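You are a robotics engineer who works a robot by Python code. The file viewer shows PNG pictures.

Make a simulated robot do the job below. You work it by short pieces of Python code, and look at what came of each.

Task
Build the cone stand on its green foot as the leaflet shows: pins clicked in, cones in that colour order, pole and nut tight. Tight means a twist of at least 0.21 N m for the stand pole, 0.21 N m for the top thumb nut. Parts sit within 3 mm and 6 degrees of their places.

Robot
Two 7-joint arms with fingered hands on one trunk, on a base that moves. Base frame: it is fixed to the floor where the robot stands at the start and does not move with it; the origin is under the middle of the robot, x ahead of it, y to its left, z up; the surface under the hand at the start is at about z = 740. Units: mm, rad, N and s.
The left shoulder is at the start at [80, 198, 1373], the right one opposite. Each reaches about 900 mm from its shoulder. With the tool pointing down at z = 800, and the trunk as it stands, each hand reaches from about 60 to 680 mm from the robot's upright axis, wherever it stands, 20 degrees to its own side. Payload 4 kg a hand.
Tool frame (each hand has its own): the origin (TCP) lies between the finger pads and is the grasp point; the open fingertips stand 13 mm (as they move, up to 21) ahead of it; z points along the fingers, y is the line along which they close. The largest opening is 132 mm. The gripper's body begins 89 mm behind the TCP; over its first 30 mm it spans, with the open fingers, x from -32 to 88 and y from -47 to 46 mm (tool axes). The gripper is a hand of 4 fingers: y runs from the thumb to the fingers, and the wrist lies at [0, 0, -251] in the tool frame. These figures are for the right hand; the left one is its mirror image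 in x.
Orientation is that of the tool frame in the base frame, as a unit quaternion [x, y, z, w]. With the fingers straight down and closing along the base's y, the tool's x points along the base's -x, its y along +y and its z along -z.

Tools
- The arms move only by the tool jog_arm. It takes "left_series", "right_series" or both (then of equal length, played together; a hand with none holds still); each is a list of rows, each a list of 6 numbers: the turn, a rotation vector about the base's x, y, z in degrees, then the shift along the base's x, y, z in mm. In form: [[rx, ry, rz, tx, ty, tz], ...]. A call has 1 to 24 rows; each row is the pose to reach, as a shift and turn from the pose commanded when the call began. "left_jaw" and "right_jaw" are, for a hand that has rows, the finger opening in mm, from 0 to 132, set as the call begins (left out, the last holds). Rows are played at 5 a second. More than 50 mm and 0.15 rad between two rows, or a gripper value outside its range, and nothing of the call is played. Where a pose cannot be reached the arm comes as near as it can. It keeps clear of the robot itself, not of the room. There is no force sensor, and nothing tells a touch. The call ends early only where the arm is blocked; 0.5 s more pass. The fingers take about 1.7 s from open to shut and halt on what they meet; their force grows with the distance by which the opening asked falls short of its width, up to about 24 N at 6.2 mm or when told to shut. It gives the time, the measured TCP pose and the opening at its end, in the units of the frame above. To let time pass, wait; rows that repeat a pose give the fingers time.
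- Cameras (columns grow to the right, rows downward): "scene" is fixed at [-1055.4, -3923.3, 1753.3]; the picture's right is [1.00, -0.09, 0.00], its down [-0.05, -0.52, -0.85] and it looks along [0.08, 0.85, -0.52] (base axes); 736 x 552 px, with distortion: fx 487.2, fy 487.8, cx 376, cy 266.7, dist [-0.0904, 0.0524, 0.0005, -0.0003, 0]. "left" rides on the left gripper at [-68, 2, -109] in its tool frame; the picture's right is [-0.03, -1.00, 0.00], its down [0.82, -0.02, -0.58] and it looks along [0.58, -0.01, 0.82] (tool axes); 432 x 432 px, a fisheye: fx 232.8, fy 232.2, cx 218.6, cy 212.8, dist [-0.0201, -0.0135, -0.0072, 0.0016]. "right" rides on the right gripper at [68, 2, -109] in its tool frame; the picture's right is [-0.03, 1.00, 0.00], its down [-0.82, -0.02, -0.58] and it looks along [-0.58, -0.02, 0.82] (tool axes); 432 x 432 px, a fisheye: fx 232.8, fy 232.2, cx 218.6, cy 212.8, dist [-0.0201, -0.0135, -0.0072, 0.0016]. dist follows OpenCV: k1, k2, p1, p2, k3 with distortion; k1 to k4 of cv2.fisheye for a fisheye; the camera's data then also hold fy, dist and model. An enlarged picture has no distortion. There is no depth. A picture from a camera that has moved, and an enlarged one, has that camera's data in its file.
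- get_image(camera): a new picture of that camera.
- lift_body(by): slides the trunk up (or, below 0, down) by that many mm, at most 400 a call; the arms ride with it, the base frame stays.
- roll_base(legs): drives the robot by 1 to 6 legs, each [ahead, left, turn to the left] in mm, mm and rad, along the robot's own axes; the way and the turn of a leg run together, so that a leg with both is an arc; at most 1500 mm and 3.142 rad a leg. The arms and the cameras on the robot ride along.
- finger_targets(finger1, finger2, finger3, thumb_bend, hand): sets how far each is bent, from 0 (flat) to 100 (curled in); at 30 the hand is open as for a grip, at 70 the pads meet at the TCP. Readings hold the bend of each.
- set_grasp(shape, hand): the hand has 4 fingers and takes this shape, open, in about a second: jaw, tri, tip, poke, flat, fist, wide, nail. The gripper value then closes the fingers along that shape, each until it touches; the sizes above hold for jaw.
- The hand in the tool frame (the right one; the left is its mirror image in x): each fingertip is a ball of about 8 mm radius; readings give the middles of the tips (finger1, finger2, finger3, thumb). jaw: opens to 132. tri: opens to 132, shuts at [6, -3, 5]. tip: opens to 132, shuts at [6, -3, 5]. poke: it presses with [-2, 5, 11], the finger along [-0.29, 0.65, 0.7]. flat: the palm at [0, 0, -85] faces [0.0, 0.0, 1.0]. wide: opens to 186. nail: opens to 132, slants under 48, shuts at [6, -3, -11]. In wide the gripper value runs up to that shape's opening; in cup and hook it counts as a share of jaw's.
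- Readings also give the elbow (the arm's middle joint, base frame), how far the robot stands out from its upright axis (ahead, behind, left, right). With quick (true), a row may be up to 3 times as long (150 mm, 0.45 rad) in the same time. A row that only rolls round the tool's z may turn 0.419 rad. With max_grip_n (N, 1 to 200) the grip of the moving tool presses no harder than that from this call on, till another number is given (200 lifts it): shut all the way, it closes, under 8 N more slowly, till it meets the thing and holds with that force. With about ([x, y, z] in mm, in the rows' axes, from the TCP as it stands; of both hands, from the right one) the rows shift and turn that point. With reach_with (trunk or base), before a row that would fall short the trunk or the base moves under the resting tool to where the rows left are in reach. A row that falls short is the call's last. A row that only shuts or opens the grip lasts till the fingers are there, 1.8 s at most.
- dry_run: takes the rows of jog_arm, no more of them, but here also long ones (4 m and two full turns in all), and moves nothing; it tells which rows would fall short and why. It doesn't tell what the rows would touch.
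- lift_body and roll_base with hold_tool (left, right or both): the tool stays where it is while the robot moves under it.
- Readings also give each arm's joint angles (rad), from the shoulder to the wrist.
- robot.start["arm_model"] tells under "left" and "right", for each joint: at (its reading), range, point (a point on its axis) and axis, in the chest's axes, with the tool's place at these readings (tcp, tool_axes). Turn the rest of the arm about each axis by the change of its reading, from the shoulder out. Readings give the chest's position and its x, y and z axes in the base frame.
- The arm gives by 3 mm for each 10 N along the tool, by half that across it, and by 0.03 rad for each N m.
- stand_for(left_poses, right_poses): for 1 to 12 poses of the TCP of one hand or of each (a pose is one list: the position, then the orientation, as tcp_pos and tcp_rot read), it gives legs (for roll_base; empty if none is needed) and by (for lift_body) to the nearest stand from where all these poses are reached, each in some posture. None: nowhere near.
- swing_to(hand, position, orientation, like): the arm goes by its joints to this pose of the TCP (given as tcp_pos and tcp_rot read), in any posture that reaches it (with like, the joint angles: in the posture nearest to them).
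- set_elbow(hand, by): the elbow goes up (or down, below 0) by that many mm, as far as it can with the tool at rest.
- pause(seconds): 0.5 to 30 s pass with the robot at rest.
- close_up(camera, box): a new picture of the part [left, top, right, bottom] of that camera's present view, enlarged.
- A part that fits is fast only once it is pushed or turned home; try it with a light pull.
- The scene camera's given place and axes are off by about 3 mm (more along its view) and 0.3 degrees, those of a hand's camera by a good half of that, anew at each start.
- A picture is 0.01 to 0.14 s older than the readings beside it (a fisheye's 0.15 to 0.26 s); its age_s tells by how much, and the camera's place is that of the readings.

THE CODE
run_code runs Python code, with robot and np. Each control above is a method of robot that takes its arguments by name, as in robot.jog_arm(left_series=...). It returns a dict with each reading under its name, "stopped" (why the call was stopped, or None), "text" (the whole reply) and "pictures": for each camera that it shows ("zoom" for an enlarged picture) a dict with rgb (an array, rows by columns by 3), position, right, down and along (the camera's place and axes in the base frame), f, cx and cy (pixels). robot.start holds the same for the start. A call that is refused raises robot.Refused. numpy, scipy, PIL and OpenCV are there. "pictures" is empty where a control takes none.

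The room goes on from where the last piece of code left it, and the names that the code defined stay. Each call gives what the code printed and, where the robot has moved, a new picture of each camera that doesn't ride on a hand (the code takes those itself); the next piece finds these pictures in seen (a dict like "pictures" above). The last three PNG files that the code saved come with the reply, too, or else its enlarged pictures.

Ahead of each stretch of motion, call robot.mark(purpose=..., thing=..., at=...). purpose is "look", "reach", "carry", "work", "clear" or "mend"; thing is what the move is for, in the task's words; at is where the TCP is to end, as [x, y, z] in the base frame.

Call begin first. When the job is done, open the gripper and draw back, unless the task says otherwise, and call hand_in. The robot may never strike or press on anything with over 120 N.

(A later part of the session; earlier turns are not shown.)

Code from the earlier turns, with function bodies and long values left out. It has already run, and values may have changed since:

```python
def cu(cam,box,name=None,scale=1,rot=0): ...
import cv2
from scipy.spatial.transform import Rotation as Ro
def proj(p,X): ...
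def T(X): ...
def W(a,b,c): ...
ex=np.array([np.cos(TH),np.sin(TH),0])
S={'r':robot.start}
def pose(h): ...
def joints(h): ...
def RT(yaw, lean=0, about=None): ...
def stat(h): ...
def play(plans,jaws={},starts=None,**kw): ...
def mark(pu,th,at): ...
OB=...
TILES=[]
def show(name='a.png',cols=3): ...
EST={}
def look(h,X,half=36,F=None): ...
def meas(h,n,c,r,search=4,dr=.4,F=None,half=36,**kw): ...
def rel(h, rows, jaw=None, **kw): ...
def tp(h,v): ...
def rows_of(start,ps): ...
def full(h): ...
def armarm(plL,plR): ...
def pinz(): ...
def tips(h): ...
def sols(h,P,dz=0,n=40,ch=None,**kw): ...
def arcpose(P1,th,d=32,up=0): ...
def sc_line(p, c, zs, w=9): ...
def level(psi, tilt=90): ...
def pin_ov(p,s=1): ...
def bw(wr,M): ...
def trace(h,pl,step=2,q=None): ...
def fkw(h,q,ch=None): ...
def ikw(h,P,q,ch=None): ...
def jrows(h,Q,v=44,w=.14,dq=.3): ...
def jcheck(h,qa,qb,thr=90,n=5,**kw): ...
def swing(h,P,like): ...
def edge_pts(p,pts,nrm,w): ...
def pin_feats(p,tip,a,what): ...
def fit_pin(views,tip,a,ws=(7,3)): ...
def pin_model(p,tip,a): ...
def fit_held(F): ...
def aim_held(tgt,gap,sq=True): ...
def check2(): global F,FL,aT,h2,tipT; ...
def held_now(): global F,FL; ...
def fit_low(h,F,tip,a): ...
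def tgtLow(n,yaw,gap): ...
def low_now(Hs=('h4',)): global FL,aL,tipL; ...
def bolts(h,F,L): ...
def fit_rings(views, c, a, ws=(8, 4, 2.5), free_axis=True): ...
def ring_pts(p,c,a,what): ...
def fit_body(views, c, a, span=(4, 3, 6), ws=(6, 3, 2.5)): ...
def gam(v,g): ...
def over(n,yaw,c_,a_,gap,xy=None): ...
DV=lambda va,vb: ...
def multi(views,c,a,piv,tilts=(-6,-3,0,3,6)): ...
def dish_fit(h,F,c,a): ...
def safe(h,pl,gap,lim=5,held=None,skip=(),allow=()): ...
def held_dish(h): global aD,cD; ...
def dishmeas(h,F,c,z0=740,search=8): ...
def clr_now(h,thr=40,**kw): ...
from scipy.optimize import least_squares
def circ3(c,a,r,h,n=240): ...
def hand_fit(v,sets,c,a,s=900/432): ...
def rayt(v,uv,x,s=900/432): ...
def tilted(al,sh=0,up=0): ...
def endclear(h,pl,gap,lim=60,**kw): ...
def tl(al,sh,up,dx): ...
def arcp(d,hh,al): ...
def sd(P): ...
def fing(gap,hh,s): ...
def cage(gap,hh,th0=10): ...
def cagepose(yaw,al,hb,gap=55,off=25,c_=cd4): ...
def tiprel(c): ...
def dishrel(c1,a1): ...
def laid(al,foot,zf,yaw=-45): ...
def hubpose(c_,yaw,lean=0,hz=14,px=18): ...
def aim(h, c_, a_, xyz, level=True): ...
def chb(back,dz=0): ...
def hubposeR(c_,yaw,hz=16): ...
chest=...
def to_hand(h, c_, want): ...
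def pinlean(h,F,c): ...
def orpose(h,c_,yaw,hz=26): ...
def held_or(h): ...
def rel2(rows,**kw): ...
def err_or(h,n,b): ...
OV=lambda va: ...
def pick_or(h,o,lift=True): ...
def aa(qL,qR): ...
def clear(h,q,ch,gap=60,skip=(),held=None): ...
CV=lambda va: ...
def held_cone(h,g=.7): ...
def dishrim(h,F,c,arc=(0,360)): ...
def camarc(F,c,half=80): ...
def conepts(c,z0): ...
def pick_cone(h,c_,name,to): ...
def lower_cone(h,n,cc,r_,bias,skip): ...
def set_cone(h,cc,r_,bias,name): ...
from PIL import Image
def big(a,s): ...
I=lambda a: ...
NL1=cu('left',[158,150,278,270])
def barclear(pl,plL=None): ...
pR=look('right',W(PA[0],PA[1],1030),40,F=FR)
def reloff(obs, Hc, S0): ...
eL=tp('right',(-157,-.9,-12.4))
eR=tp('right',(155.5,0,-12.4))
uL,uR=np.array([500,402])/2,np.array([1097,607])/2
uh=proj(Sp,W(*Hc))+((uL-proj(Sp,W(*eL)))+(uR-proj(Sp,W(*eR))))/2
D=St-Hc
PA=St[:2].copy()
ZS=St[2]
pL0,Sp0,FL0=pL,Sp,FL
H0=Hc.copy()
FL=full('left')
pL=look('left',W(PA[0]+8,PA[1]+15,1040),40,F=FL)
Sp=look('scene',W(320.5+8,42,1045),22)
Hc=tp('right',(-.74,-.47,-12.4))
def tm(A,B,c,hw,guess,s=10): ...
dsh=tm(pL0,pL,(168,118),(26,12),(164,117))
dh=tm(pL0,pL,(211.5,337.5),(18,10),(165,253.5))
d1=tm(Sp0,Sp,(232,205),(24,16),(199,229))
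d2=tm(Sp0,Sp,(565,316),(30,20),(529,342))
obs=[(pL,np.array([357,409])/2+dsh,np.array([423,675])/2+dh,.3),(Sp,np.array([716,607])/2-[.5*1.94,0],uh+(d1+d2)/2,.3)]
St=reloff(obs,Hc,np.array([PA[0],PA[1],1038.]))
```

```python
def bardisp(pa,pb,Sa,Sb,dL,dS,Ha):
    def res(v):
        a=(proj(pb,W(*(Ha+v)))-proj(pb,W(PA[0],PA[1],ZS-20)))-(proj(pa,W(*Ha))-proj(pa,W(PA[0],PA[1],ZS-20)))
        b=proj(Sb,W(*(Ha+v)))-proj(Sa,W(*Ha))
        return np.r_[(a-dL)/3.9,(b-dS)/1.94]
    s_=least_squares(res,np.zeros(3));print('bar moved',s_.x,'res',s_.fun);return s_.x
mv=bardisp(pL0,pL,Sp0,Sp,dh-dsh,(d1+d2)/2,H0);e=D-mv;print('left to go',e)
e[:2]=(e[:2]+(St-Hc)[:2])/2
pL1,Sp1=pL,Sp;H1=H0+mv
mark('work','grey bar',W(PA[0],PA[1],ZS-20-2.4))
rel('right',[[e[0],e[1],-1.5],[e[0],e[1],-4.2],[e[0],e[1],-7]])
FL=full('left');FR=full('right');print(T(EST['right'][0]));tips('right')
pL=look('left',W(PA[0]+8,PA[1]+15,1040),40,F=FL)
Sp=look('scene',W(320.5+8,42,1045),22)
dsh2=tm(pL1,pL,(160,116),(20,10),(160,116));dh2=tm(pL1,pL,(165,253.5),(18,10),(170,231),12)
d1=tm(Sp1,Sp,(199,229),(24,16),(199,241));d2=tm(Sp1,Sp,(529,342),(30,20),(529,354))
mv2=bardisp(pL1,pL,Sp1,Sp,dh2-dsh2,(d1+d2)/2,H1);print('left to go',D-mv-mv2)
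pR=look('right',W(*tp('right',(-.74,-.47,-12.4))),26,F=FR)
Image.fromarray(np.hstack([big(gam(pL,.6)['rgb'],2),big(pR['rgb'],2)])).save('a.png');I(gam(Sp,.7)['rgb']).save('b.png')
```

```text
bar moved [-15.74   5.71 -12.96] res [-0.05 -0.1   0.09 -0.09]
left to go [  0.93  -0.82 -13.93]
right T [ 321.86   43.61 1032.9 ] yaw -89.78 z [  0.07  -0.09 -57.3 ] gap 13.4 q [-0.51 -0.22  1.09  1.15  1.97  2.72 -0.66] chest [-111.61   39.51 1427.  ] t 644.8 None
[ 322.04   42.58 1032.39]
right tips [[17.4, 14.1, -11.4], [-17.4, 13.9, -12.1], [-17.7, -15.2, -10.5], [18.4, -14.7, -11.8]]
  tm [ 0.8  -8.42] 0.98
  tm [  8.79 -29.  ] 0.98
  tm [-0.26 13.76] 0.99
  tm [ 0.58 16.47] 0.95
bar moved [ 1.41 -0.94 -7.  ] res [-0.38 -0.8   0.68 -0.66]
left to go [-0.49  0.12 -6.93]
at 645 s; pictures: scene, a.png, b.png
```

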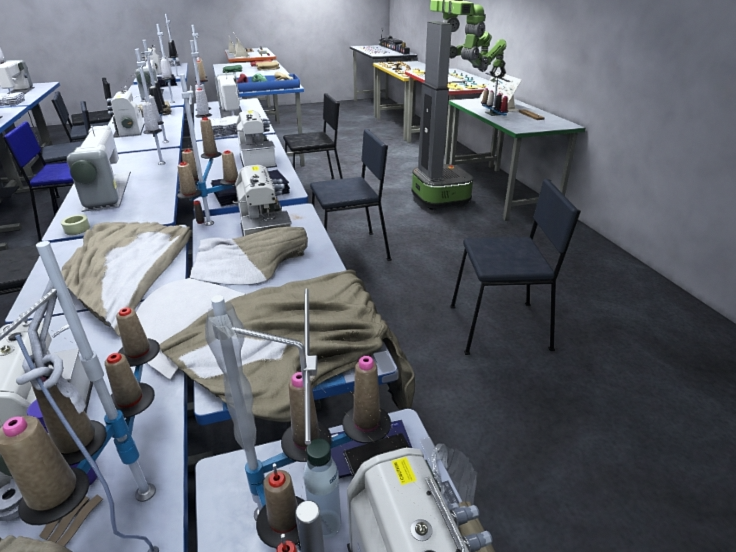

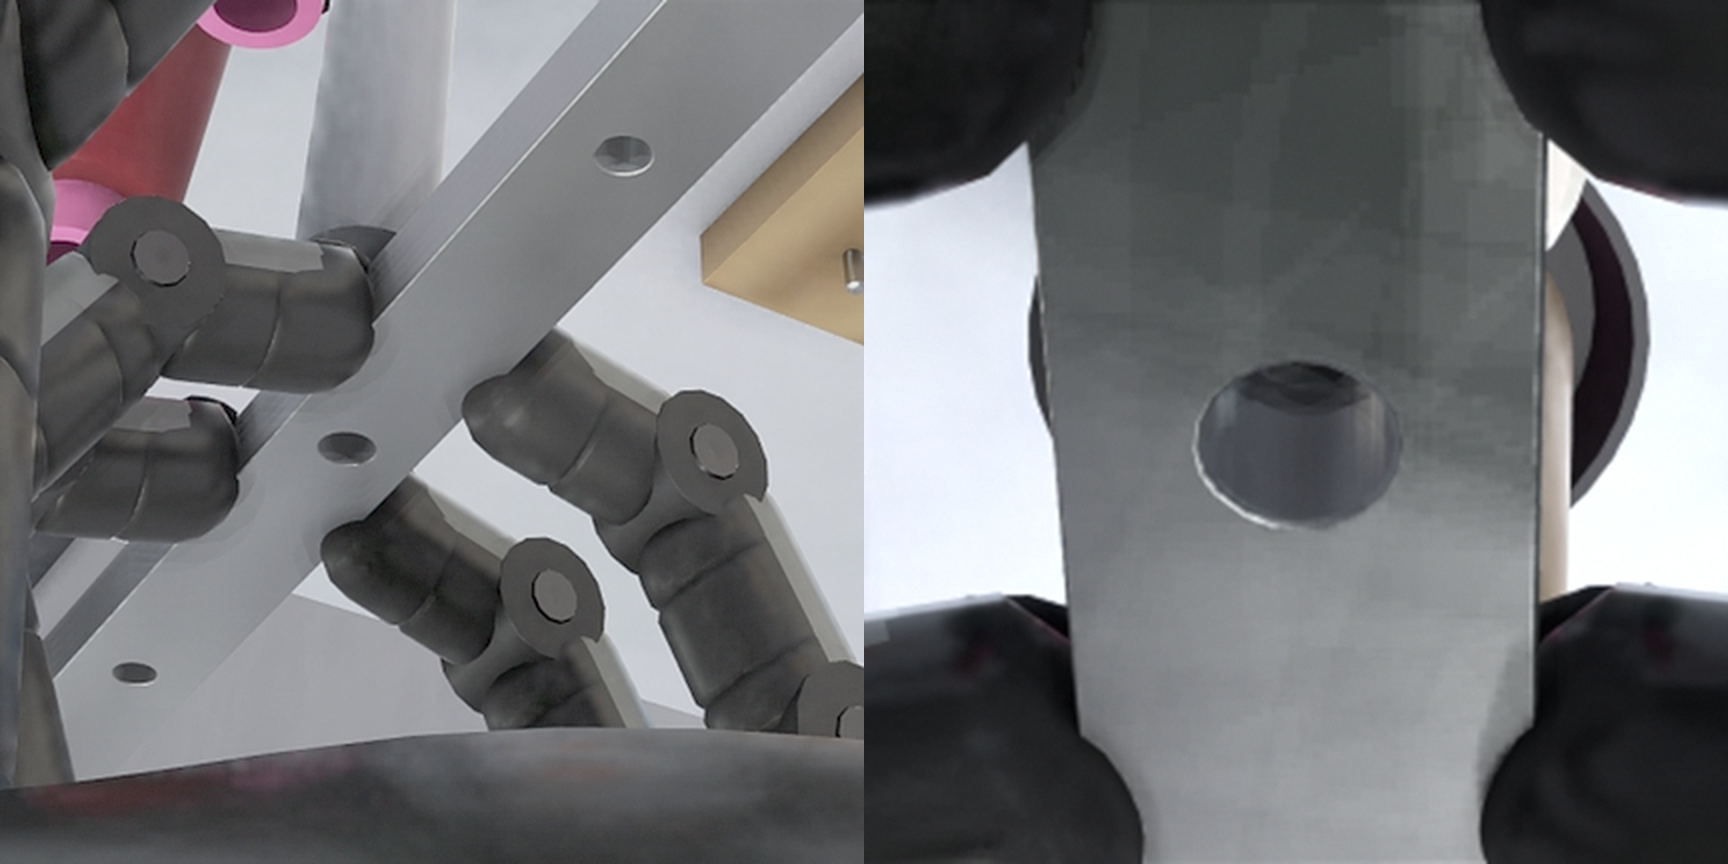

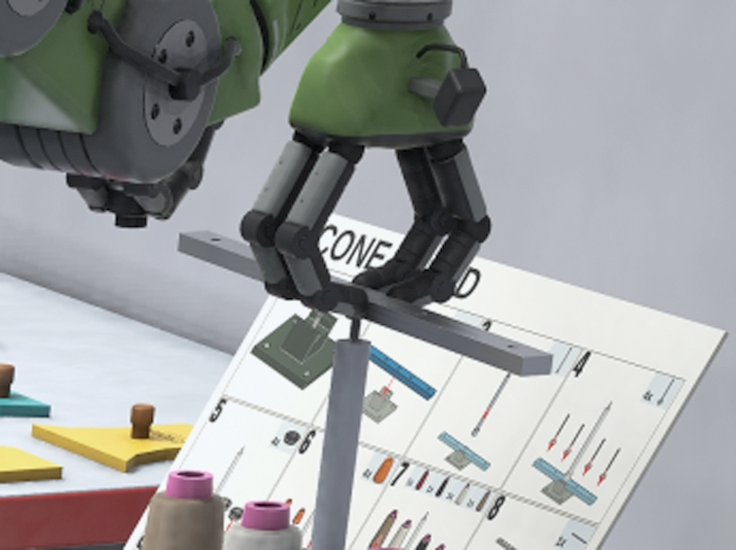

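```python
pL2,Sp2=pL,Sp
rel('right',[[-.3,0,-5],[-.3,0,-11],[-.3,0,-15],[-.3,0,-16.6]])
FL=full('left');FR=full('right');print(T(EST['right'][0]));tips('right')
pL=look('left',W(PA[0]+8,PA[1]+15,1040),40,F=FL)
Sp=look('scene',W(320.5+8,42,1045),22)
d1=tm(Sp1,Sp,(199,229),(24,16),(196,272));d2=tm(Sp1,Sp,(529,342),(30,20),(525,387))
print((d1+d2)/2/1.94)
pR=look('right',W(*tp('right',(-.74,-.47,-12.4))),26,F=FR)
Image.fromarray(np.hstack([big(gam(pL,.6)['rgb'],2),big(pR['rgb'],2)])).save('a.png');I(big(gam(Sp,.7)['rgb'],2)).save('b.png')
```

```text
right T [ 321.46   42.78 1014.9 ] yaw -89.78 z [  0.07  -0.09 -57.3 ] gap 13.3 q [-0.5  -0.23  1.07  1.15  2.06  2.62 -0.57] chest [-112.79   41.52 1426.6 ] t 646.3 None
[ 321.28   42.07 1015.78]
right tips [[17.4, 14.1, -11.4], [-17.7, 13.1, -11.1], [-17.7, -15.2, -10.5], [16.6, -14.5, -10.8]]
  tm [-7.5  44.93] 0.99
  tm [-2.62 46.68] 0.98
[-2.61 23.61]
at 647 s; pictures: scene, a.png, b.png
```

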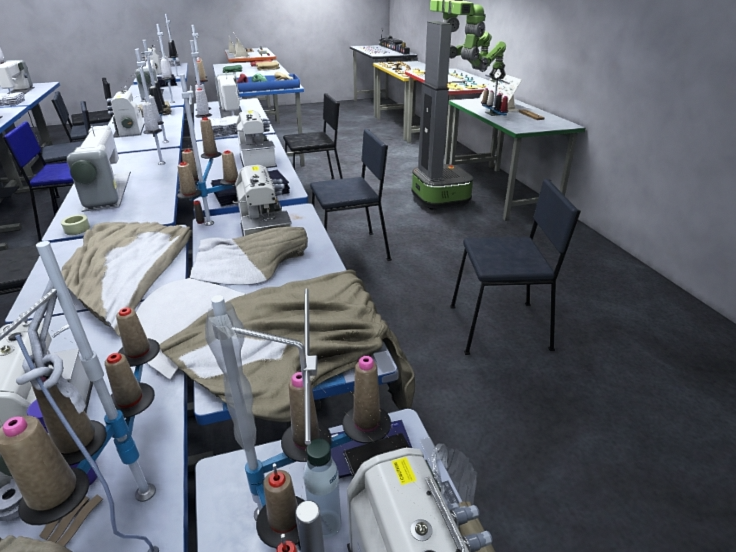

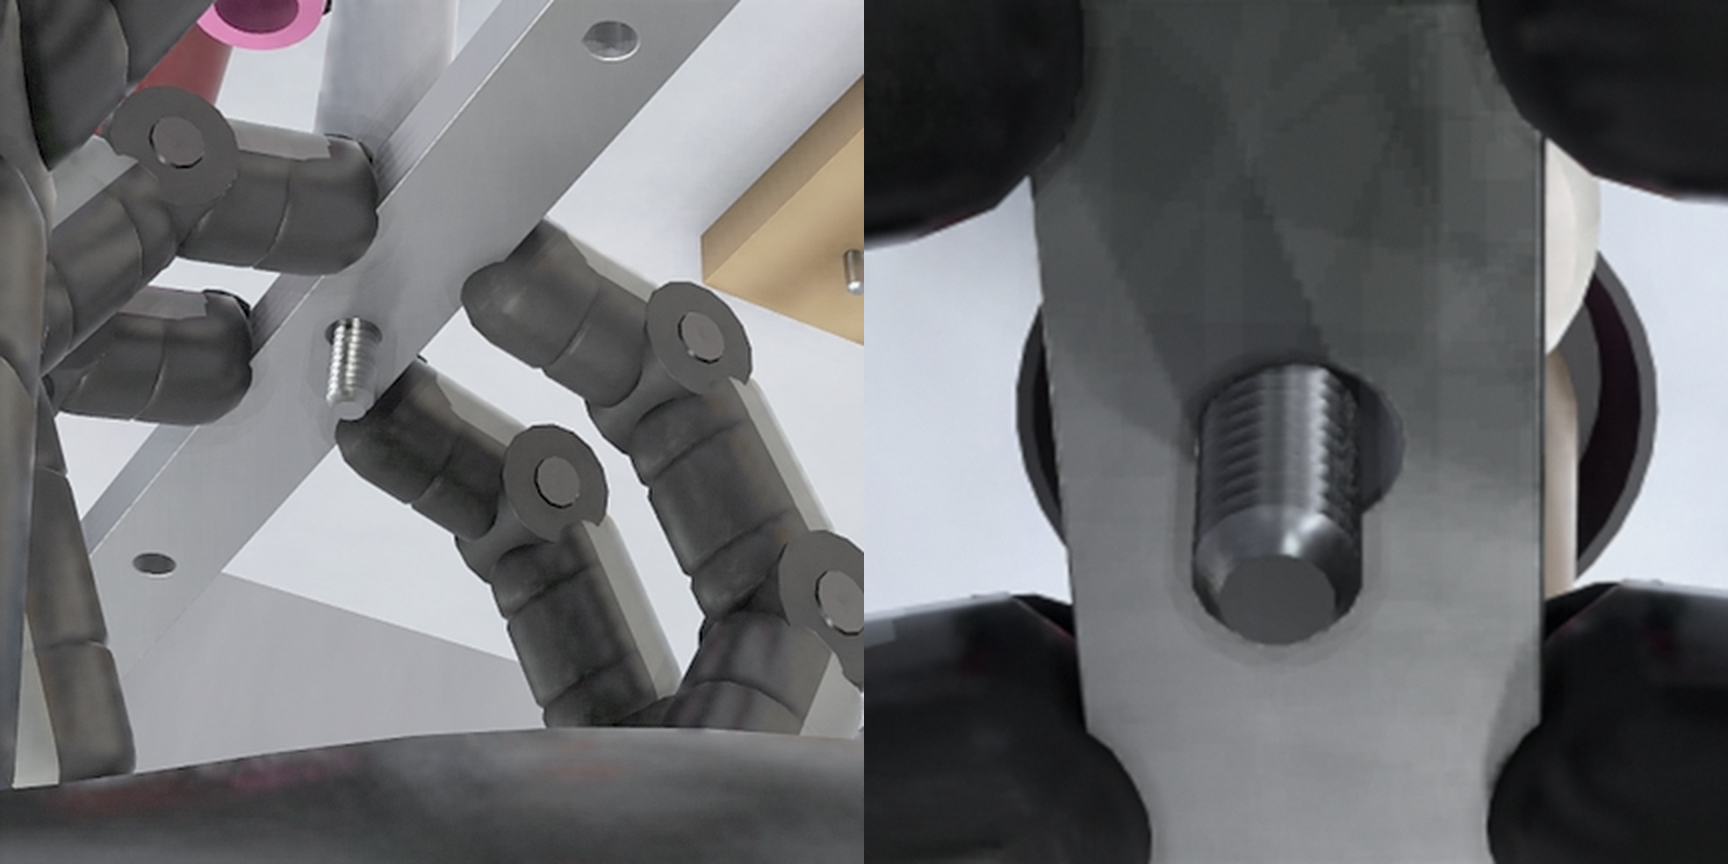

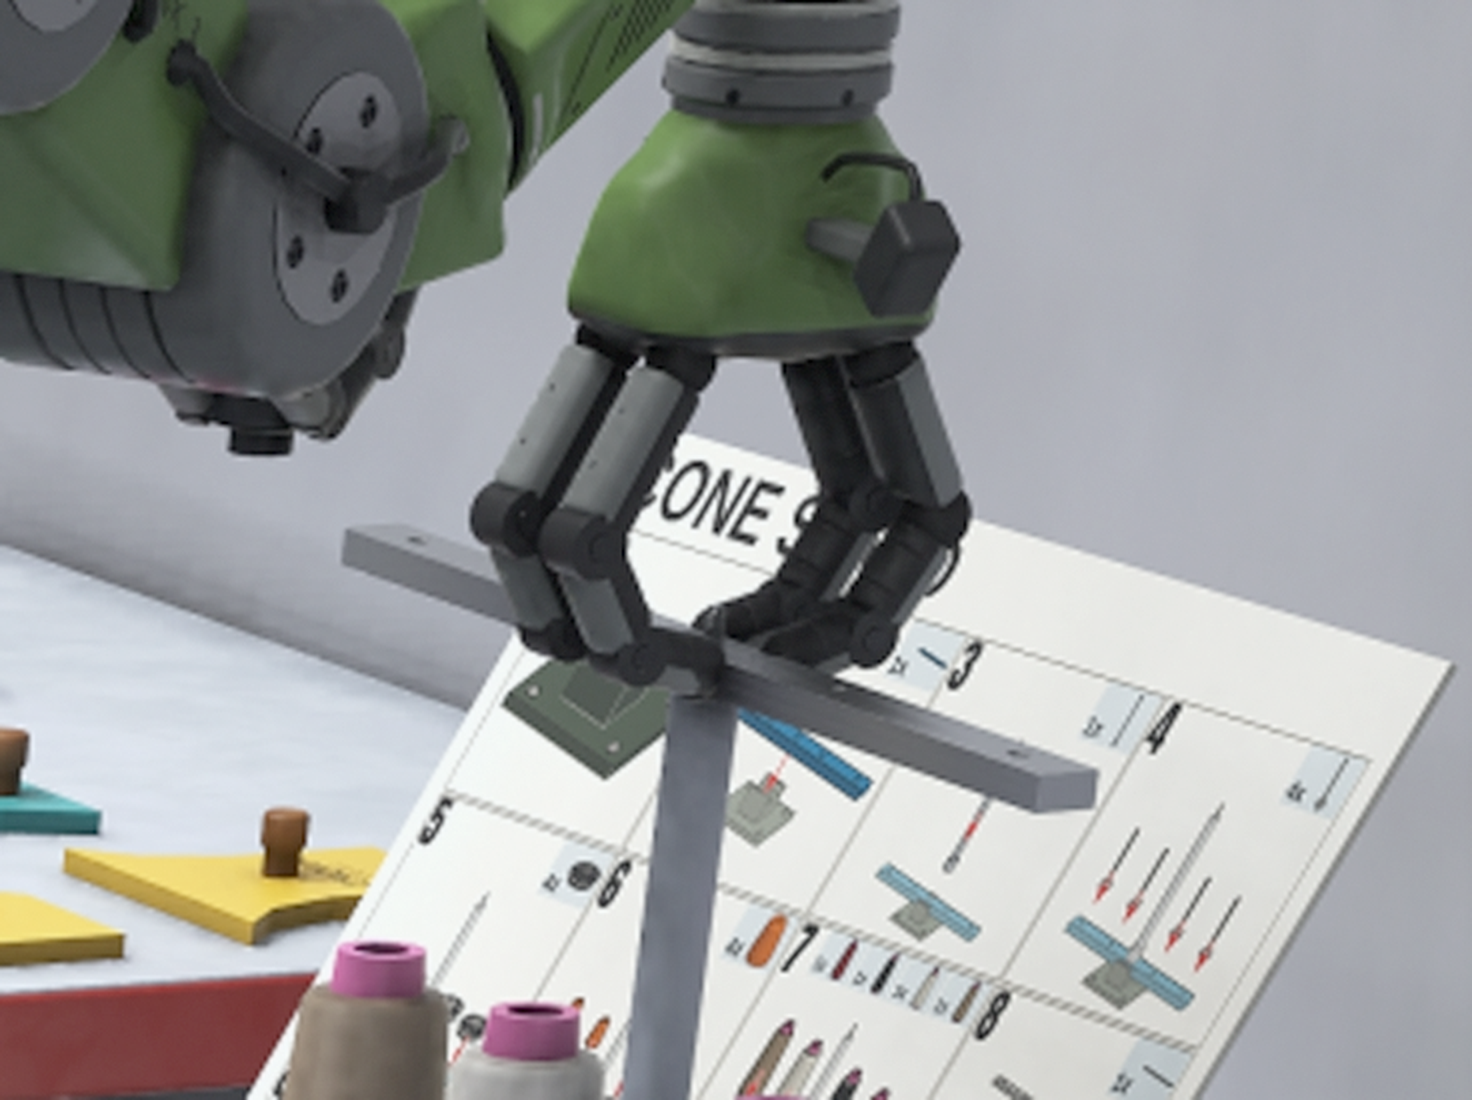

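```python
hb=tp('right',(-.74,-.47,-12.4));print('bar centre',hb)
tipF=np.array([-18,0,-11.])
def Rtilt(deg,yaw=-89.8): return Ro.from_rotvec(np.radians(deg)*ex).as_matrix()@RT(yaw)
Rs=Rtilt(30);print(T(Rs[:,2]),T(Rs[:,0]))
p0,M0=EST['right'];a0=T(p0+M0@tipF);print(a0)
a1=np.array([hb[0]+.0,hb[1]-163,1024.0])
fs=[0,.04,.14,.28,.44,.6,.75,.88,.96,1]
plR=[]
for f in fs:
    M=Rtilt(30*np.clip((f-.1)/.9,0,1));a=a0+(a1-a0)*f+np.array([0,0,2.5*np.sin(np.pi*min(1,f*1.0))**.5 if 0<f<1 else 0]);plR.append((W(*a)-M@tipF,M))
plR=[plR[0]]+plR
p0L,M0L=EST['left'];y0=-60.;y1=165.;n=15
P1=np.array([PA[0]-.8,PA[1],1069.]);P0=T(p0L);plL=[]
sm=lambda t:(lambda u:u*u*(3-2*u))(np.clip(t,0,1))
for k in range(1,n+1):
    t=k/n;fy=.6*t+.4*sm(t);fp=sm((k-4)/(n-4))
    plL.append((W(*(P0+(P1-P0)*fp+np.array([0,0,6*np.sin(np.pi*fp)]))),RT(y0+(y1-y0)*fy)))
OB['gbar']=np.array([W(hb[0]+x,hb[1]+y,1028) for x in (-9,9) for y in np.arange(-180,181,6)])
okR=safe('right',plR,26,lim=4,allow=('pole','gbar'));okL=safe('left',plL,0,lim=4);armarm(plL,plR);print(okR,okL)
ch=chest();q=joints('right')
for a_,b_ in plR:q=ikw('right',(a_,b_),q)
print(q)
M=plR[-1][1];Pp=plR[-1][0]
print([proj(FR,FR['tool'][0]+FR['tool'][1]@(M.T@(W(PA[0],PA[1],z)-Pp))).round()*2 for z in (1028,1038,1060)])
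```

```text
bar centre [ 321.72   42.82 1028.18]
[ 0.    0.5  -0.87] [ 0.   -0.87 -0.5 ]
[ 321.16   60.07 1026.78]
right 11 rows; col 93 q [ 0.28 -0.39  1.05  1.23  2.61  2.62 -1.16] {'pole': (1, 'fing', 3), 'gbar': (8, 'fing', 5)}
every row is in reach
left 15 rows; col 90 q [-0.51 -0.39  1.66  0.63  0.94 -2.44  2.75] {'pole': (16, 'fing', 14), 'gbar': (26, 'fing', 14)}
left hand would fall short: row 10, 11, 12, 13, 14, 15, 16 (row 10: the arm would meet the other arm; short by 23.0 mm and 0.332 rad; no clear posture reaches the last pose from here; it does with the base -71.0 mm ahead and -71.0 to the left; it does with the tool turned by [-0.349, 0.384, 0.0] rad about the base axes; with reach_with the robot looks for a place from which the rows are in reach)
arm-arm (50, 0)
True False
[ 0.28 -0.39  1.05  1.23  2.61  2.62 -1.16]
[array([442., 562.]), array([442., 578.]), array([442., 612.])]
at 647 s; pictures: scene
```

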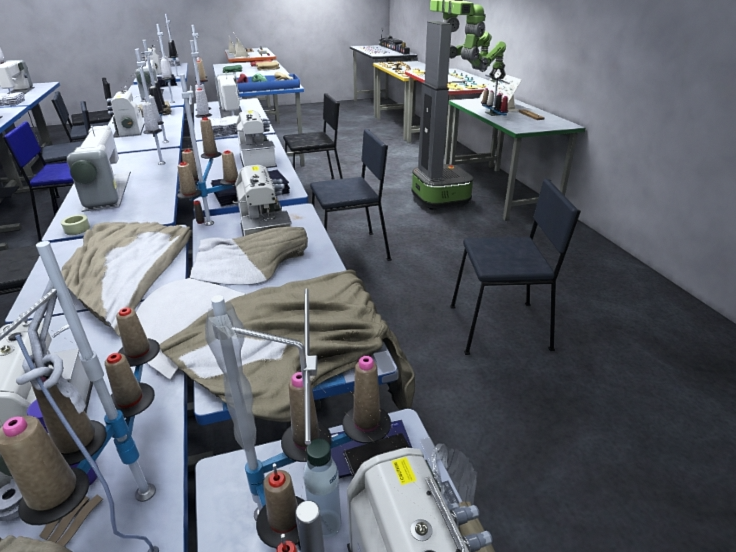

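```python
def both(plL,plR):
    n=max(len(plL),len(plR));A=plL+[plL[-1]]*(n-len(plL));B=plR+[plR[-1]]*(n-len(plR))
    t=robot.dry_run(left_series=rows_of(pose('left'),A),right_series=rows_of(pose('right'),B))['text'];print(t.split('time:')[0][:500]);return t
t=both(plL,plR)
if t.startswith('every'):
    mark('carry','top thumb nut',plL[-1][0])
    play({'left':plL,'right':plR},{'right':26},{'left':EST['left'],'right':EST['right']},quick=True)
    FL=full('left');FR=full('right');stat('left');stat('right');tips('left');tips('right')
    print(T(EST['right'][0]),T(EST['left'][0]))
    Image.fromarray(np.hstack([big(FL['rgb'],2),big(FR['rgb'],2)])).save('a.png')
    Sp=look('scene',W(320.5+8,42,1045),22);I(big(gam(Sp,.7)['rgb'],2)).save('b.png')
```

```text
every row is in reach
left fingertips at the last pose, as now bent (base frame): [[324.0, 115.0, 1066.0], [288.0, 117.0, 1068.0], [287.0, 111.0, 1067.0], [326.0, 109.0, 1067.0]]
right fingertips at the last pose, as now bent (base frame): [[334.0, -80.0, 1006.0], [327.0, -49.0, 1024.0], [356.0, -43.0, 1024.0], [362.0, -72.0, 1006.0]]
left T [ 323.06   39.44 1067.7 ] yaw 165.09 z [ -0.17  -0.19 -57.3 ] gap 0.0 q [-0.51 -0.36  1.6   0.69  0.99 -2.5   2.8 ] chest [-111.55   40.22 1426.2 ] t 651.2 None
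right T [ 322.28 -131.26 1005.  ] yaw -89.70 z [ -0.32  28.69 -49.6 ] gap 24.5 q [ 0.28 -0.42  1.1   1.2   2.62  2.61 -1.15] chest [-111.55   40.22 1426.2 ] t 651.2 None
left T [ 323.52   39.64 1067.5 ] yaw 165.09 z [ -0.17  -0.19 -57.3 ] gap 0.0 q [-0.51 -0.36  1.6   0.69  0.98 -2.5   2.8 ] chest [-111.38   40.07 1426.2 ] t 651.7 None
right T [ 322.38 -131.28 1004.9 ] yaw -89.70 z [ -0.32  28.69 -49.6 ] gap 24.5 q [ 0.28 -0.42  1.1   1.2   2.62  2.61 -1.15] chest [-111.38   40.07 1426.2 ] t 651.7 None
left tips [[-18.7, 4.8, 3.0], [17.4, 4.3, 2.2], [18.3, -1.1, 3.2], [-21.6, -1.7, 1.8]]
right tips [[17.8, 21.8, -10.7], [-18.2, 20.9, -10.8], [-17.9, -20.3, -11.0], [18.8, -21.3, -11.5]]
[ 321.89 -131.29 1005.34] [ 323.73   39.72 1068.11]
at 652 s; pictures: scene, a.png, b.png
```

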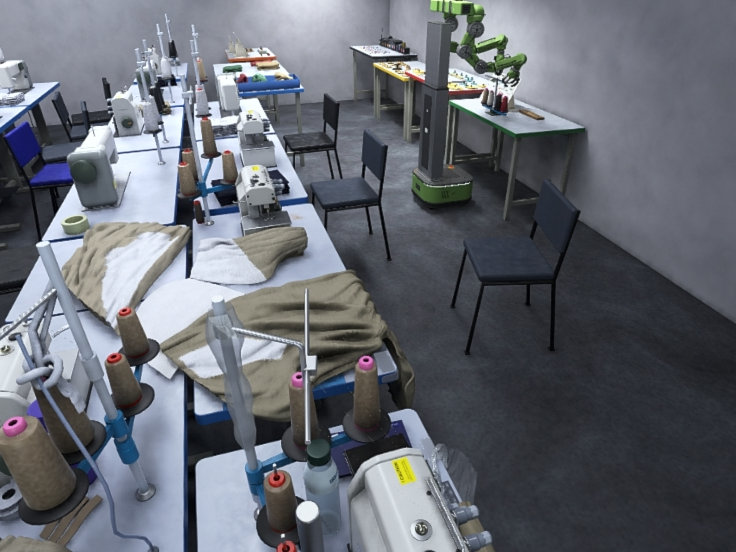

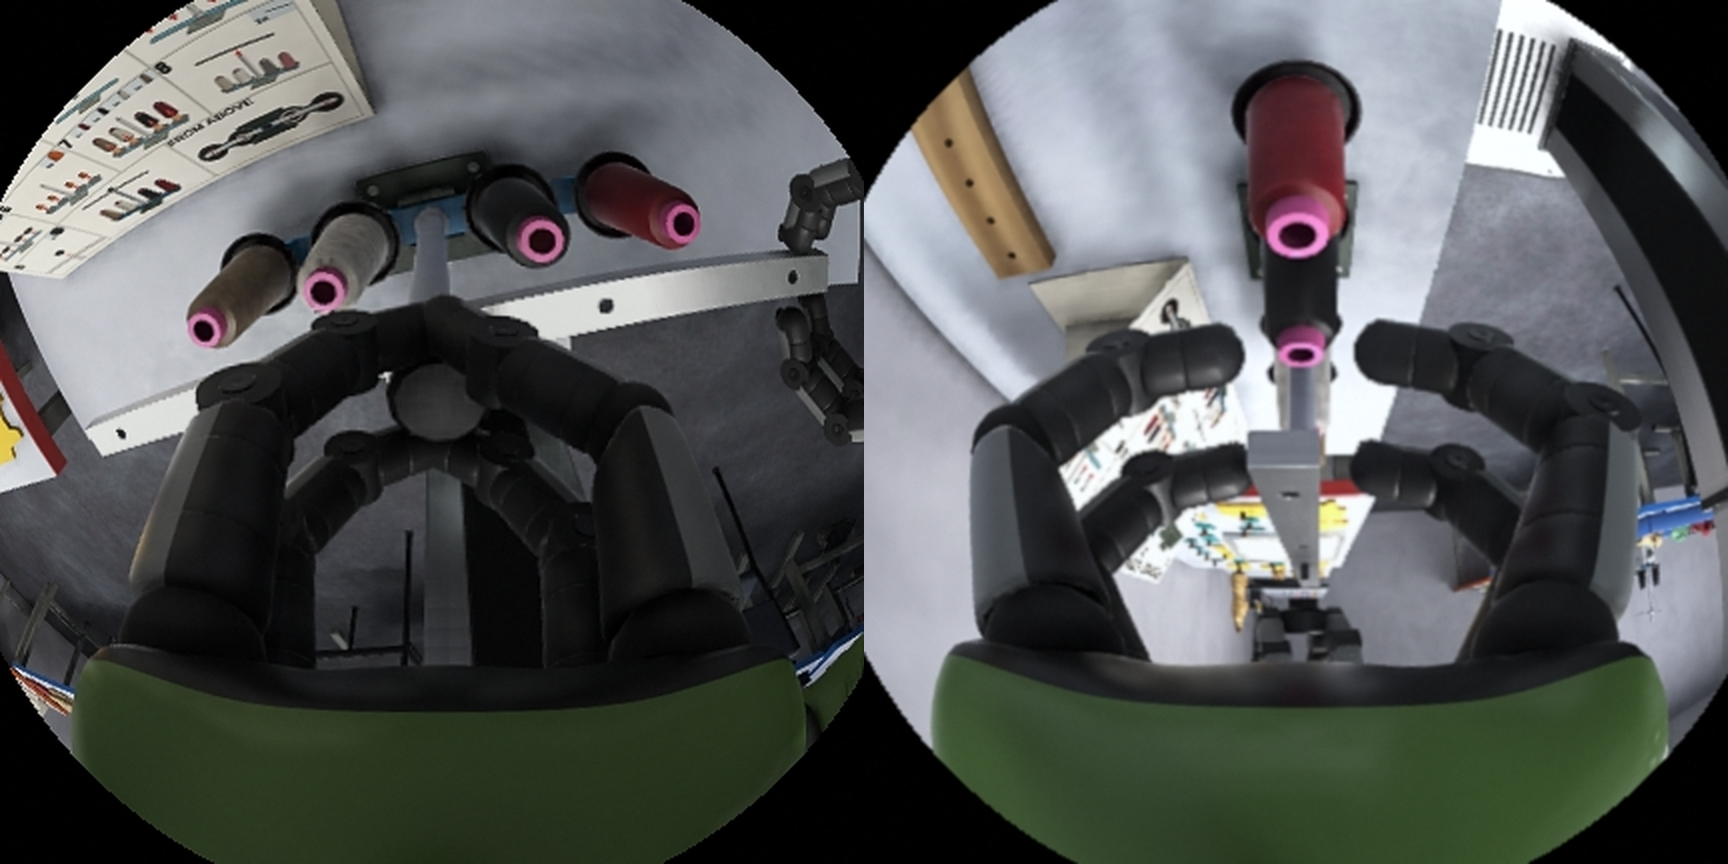

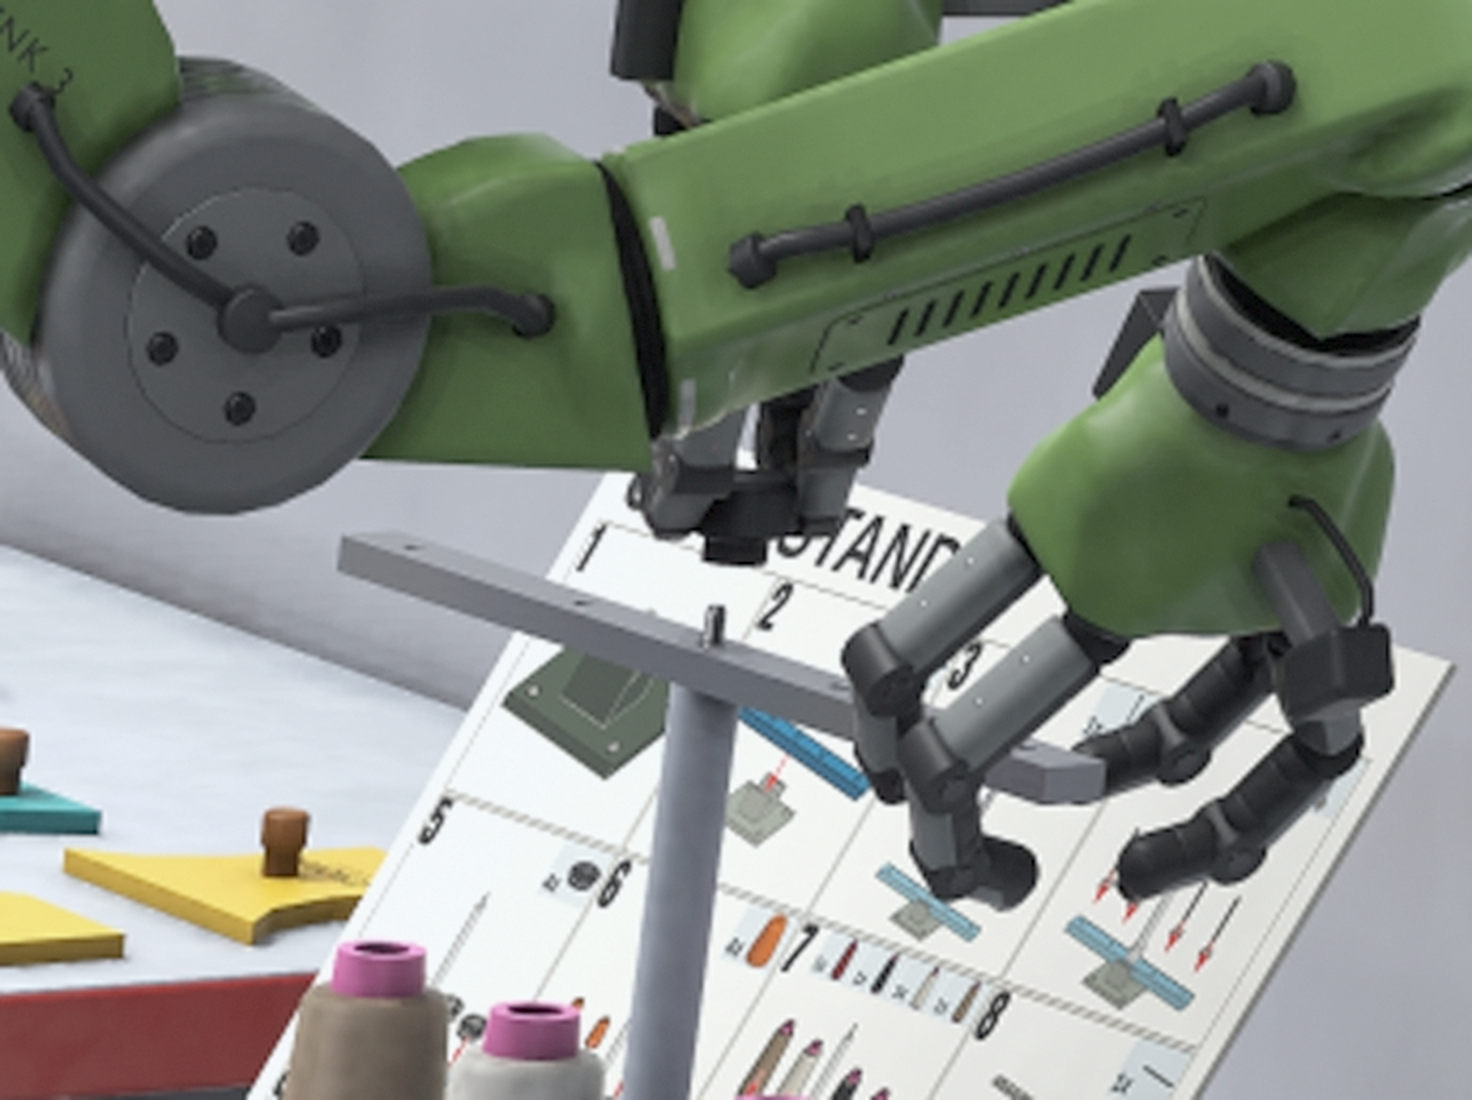

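```python
pR=look('right',W(PA[0],PA[1],1048),18,F=FR)
pR2=look('right',W(PA[0],PA[1]-163,1024),50,F=FR)
pLn=cu('left',[158,150,278,270])
Sp=look('scene',W(320.5+2,42,1050),8)
print(Sp['f'],pR['f'])
Image.fromarray(np.hstack([big(gam(pR,.6)['rgb'],2),big(gam(pR2,.8)['rgb'],2)])).save('a.png')
I(big(gam(Sp,.6)['rgb'],2)).save('b.png')
I(np.hstack([gam(NL1,.5)['rgb'],gam(pLn,.5)['rgb']])).save('c.png')
print(proj(pR,W(PA[0],PA[1],1038))*2,proj(pR,W(*tp('left',(0,0,21))))*2)
print(proj(Sp,W(PA[0],PA[1],1038))*2,proj(Sp,W(*tp('left',(0,0,21))))*2)
```

```text
7187.1 1611.6
[439.76 310.08] [429.5  422.47]
[735.91 619.8 ] [748.32 585.6 ]
at 652 s; pictures: a.png, b.png, c.png
```

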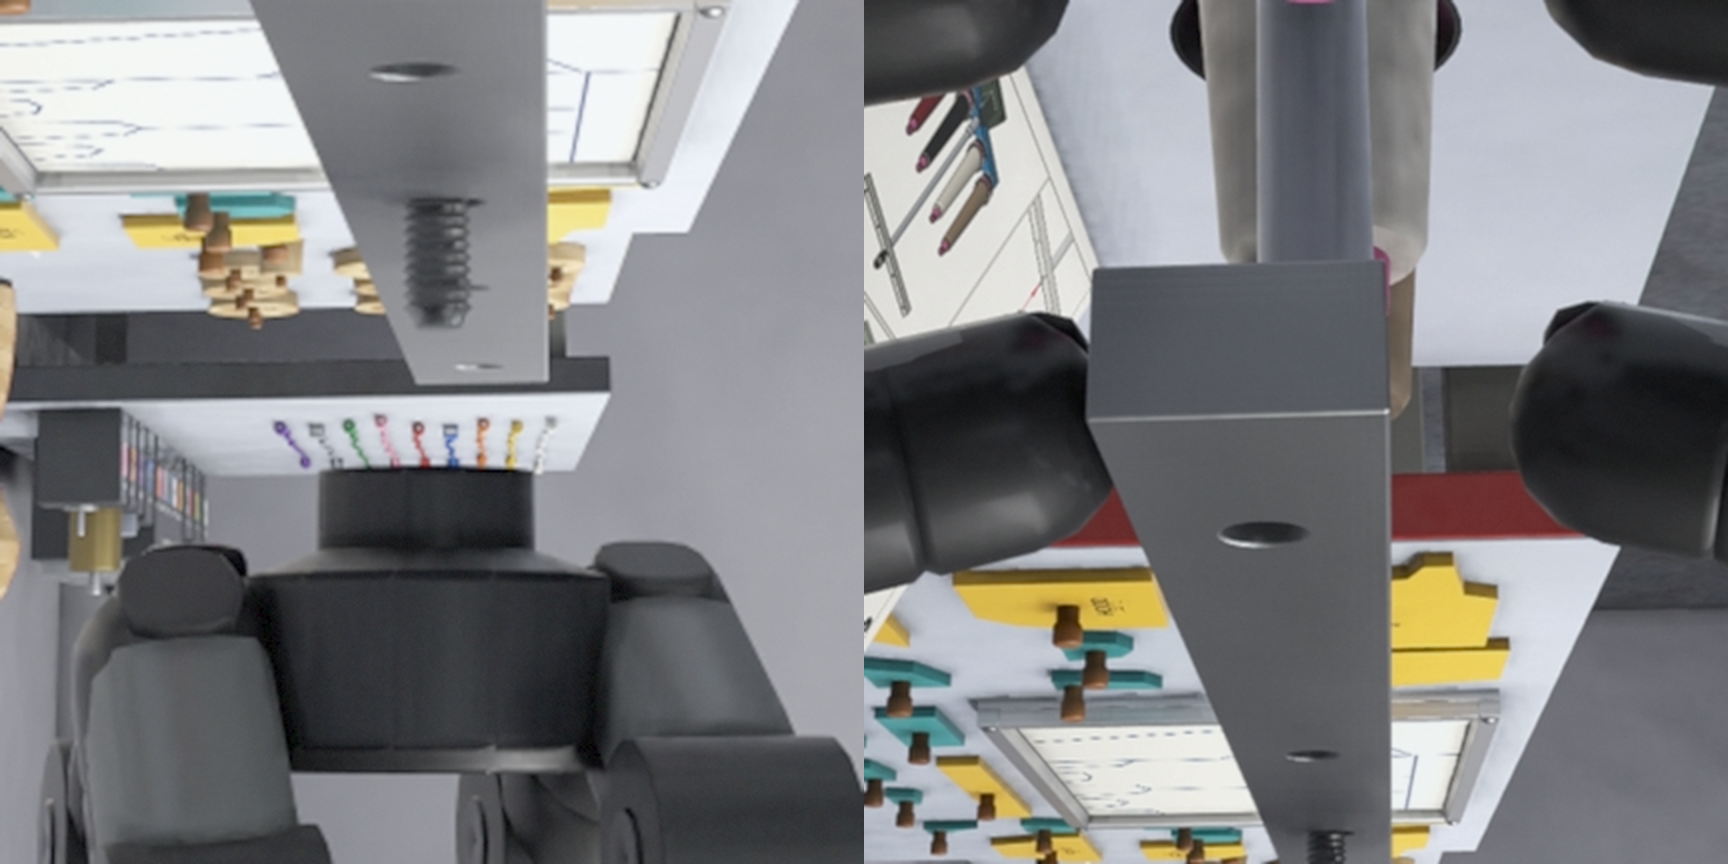

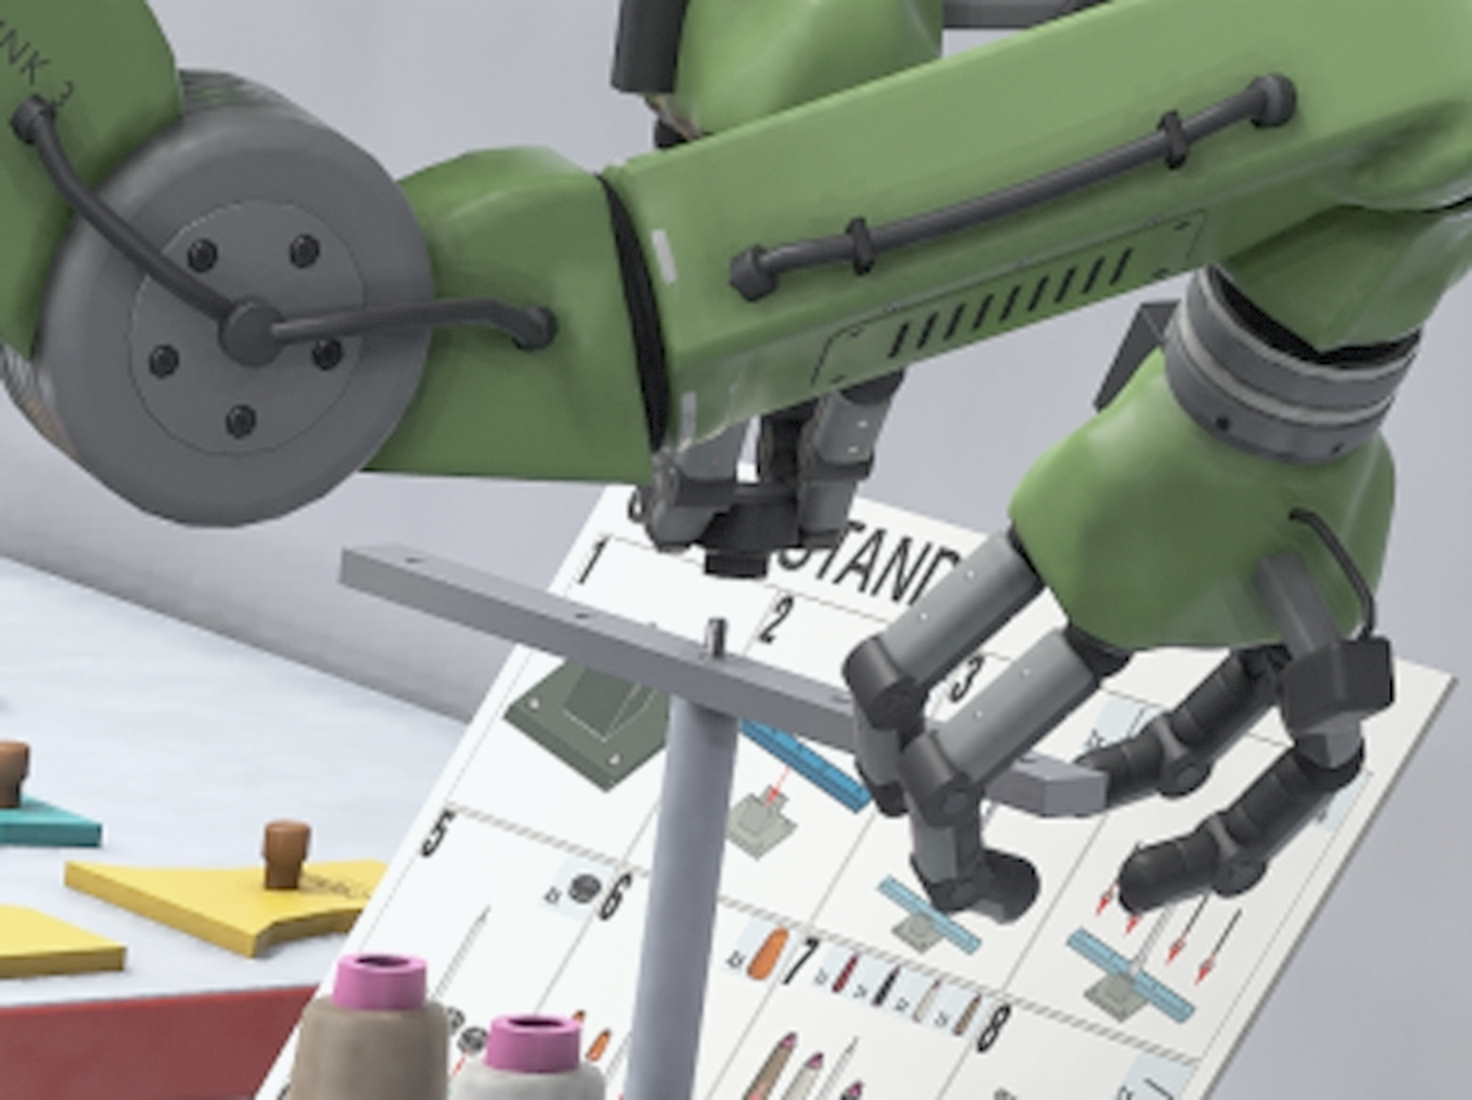

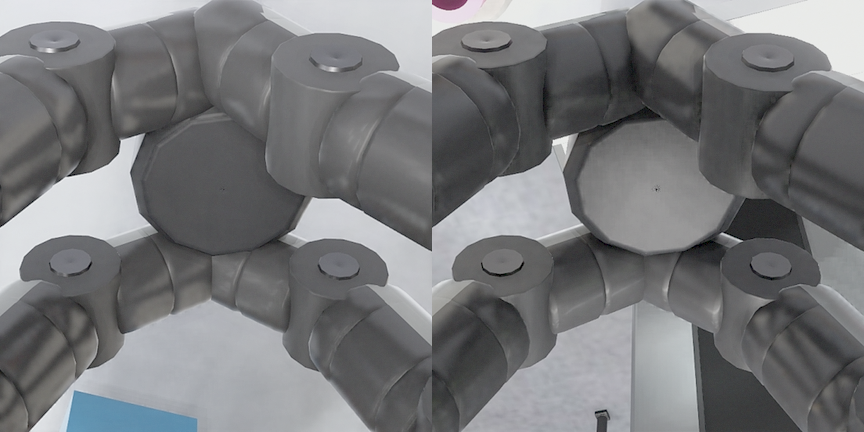

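```python
def edges(p,row0,row1,c0,c1,gm=.6):
    g=cv2.GaussianBlur((255*(p['rgb']/255.)**gm).astype(np.float32),(0,0),.6)[row0:row1].mean(0)
    d=np.linalg.norm(np.gradient(g,axis=0),axis=1);out=[]
    for c in (c0,c1):
        c=int(round(c));i=c-4+int(np.argmax(d[c-4:c+5]));out.append(i+.5*(d[i-1]-d[i+1])/(d[i-1]-2*d[i]+d[i+1]))
    return np.array(out)
eN=edges(pR,242,262,159.5,266.5);eS=edges(pR,125,150,202.5,235);print(eN,eN.mean(),eS,eS.mean())
sN=edges(Sp,281,286,352.5,384);sS=edges(Sp,314,324,353,363);print(sN,sN.mean(),sS,sS.mean())
Nb=tp('left',(0,0,18.5))
obs=[(pR,np.array([eS.mean(),161]),np.array([eN.mean(),235]),.2),(Sp,np.array([sS.mean()+.5,310]),np.array([sN.mean()-.3,286]),.3)]
St=reloff(obs,Nb,np.array([PA[0],PA[1],1038.]));print('by readings',np.array([*PA,ZS])-Nb)
# the bar's holes from the left camera
TILES.clear()
hs=[meas('left','g%d'%s_,np.array([hb[0]-s_*.02,hb[1]+s_,1028.2]),3.4,6,.3,F=FL,half=24) for s_ in (-155,-65,155)]
print((hs[0]+hs[2])/2,np.degrees(np.arctan2(hs[0][0]-hs[2][0],hs[2][1]-hs[0][1])),np.linalg.norm(hs[0]-hs[2]))
cs=[meas('left','c%d'%s_,np.array([321,42+s_,921.]),12.5,8,1.0,F=FL,half=28) for s_ in (-155,-65,65,155)]
print(np.mean(cs,0),np.degrees(np.arctan2(cs[0][0]-cs[3][0],cs[3][1]-cs[0][1])))
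show('a.png',4)
```

```text
[158.87 266.07] 212.47037 [203.18 234.01] 218.59525
[351.77 383.41] 367.58844 [356.45 361.94] 359.19128
stud [ 322.41   42.28 1037.47] stud-hole [ -1.26   2.57 -12.14] res [[0.04, -0.25], [0.07, -0.54]]
by readings [ -1.01   2.46 -11.73]
g-155 325.44 -112.19 z1028.2 r3.10
g-65 323.32 -22.74 z1028.2 r3.20
g155 318.20 197.39 z1028.2 r3.18
[ 321.82   42.6  1028.2 ] 1.3381663063589677 309.66322058986617
c-155 322.04 -112.94 z921.0 r12.41
c-65 322.17 -21.73 z921.0 r12.44
c65 321.48 107.71 z921.0 r12.43
c155 322.14 195.55 z921.0 r12.47
[321.96  42.15 921.  ] -0.019140729569350846
at 652 s; pictures: a.png
```

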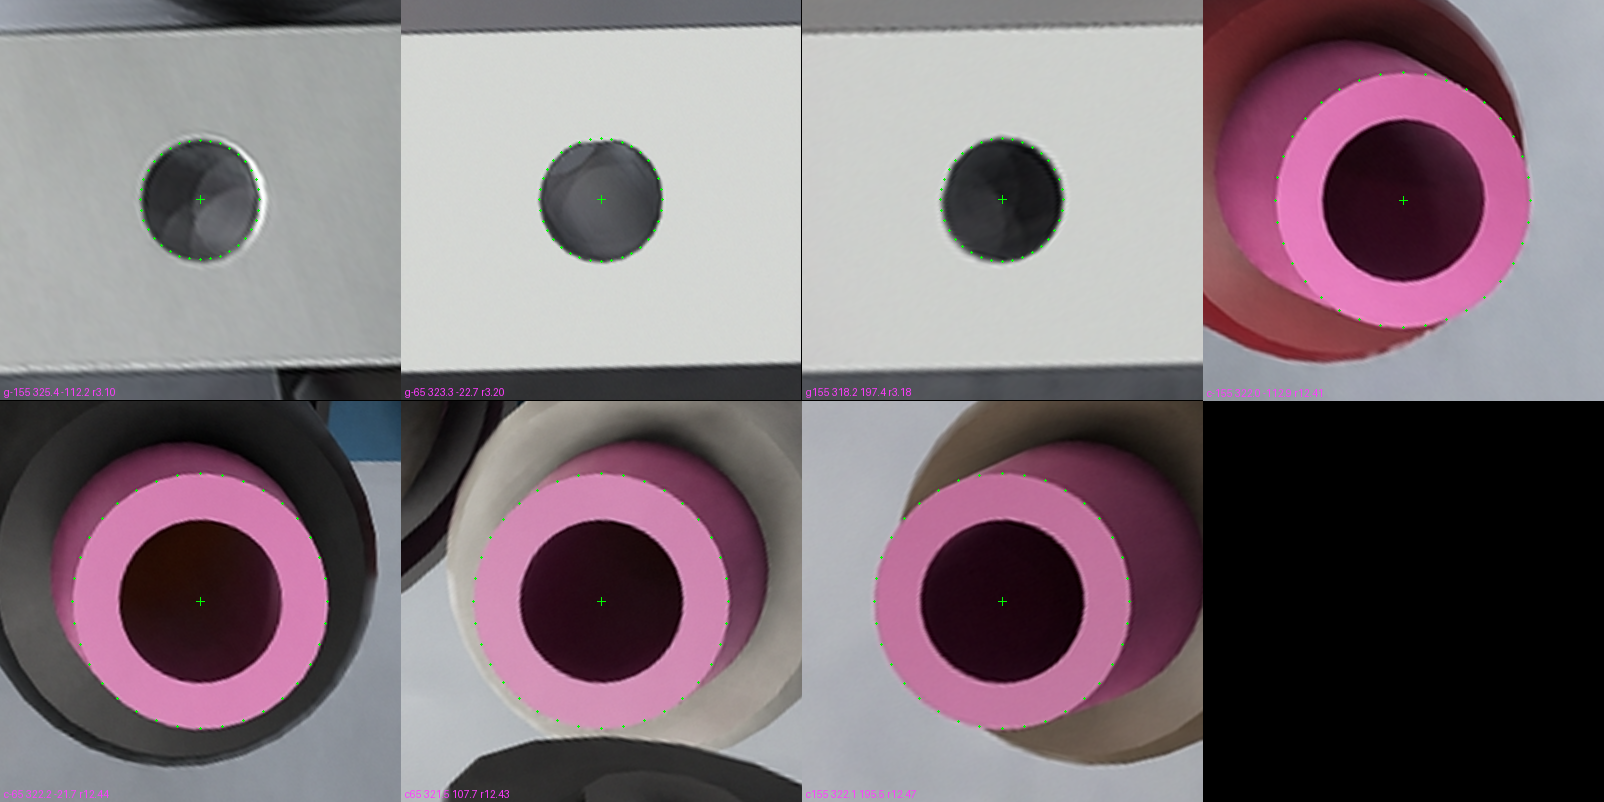

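```python
pR0,Sp0=pR,Sp
e=St-Nb
mark('carry','top thumb nut',EST['left'][0]+W(e[0],e[1],-9.5))
rel2({'left':[[e[0]*.7,e[1]*.7,-4],[e[0],e[1],-8],[e[0],e[1],-9.5]],'right':[[0,0,0]]},right_jaw=19.5)
def nutview(save_=True):
    global FL,FR,pR,Sp,pLn
    FL=full('left');FR=full('right');stat('left');print('EST L',T(EST['left'][0]),'R',T(EST['right'][0]),S['r']['right_finger_gap']);tips('left')
    pR=look('right',W(PA[0],PA[1],1048),18,F=FR);Sp=look('scene',W(320.5+2,42,1050),8);pLn=cu('left',[158,150,278,270])
    if save_:
        a=big(gam(pR,.6)['rgb'],2);b=big(gam(Sp,.6)['rgb'][220:364,288:432],6)
        I(np.hstack([a,b])).save('a.png')
nutview()
I(big(gam(look('right',W(PA[0],PA[1]-163,1024),50,F=FR),.8)['rgb'],1)).save('b.png')
```

```text
left T [ 322.47   42.24 1059.9 ] yaw 165.09 z [ -0.25  -0.06 -57.3 ] gap 0.0 q [-0.51 -0.38  1.58  0.72  0.97 -2.47  2.78] chest [-111.45   40.19 1426.2 ] t 653.3 None
EST L [ 322.27   41.79 1060.34] R [ 321.81 -131.22 1005.34] 19.6
left tips [[-18.7, 4.8, 3.0], [17.4, 4.3, 2.2], [18.3, -1.1, 3.2], [-21.6, -1.7, 1.8]]
at 653 s; pictures: scene, a.png, b.png
```

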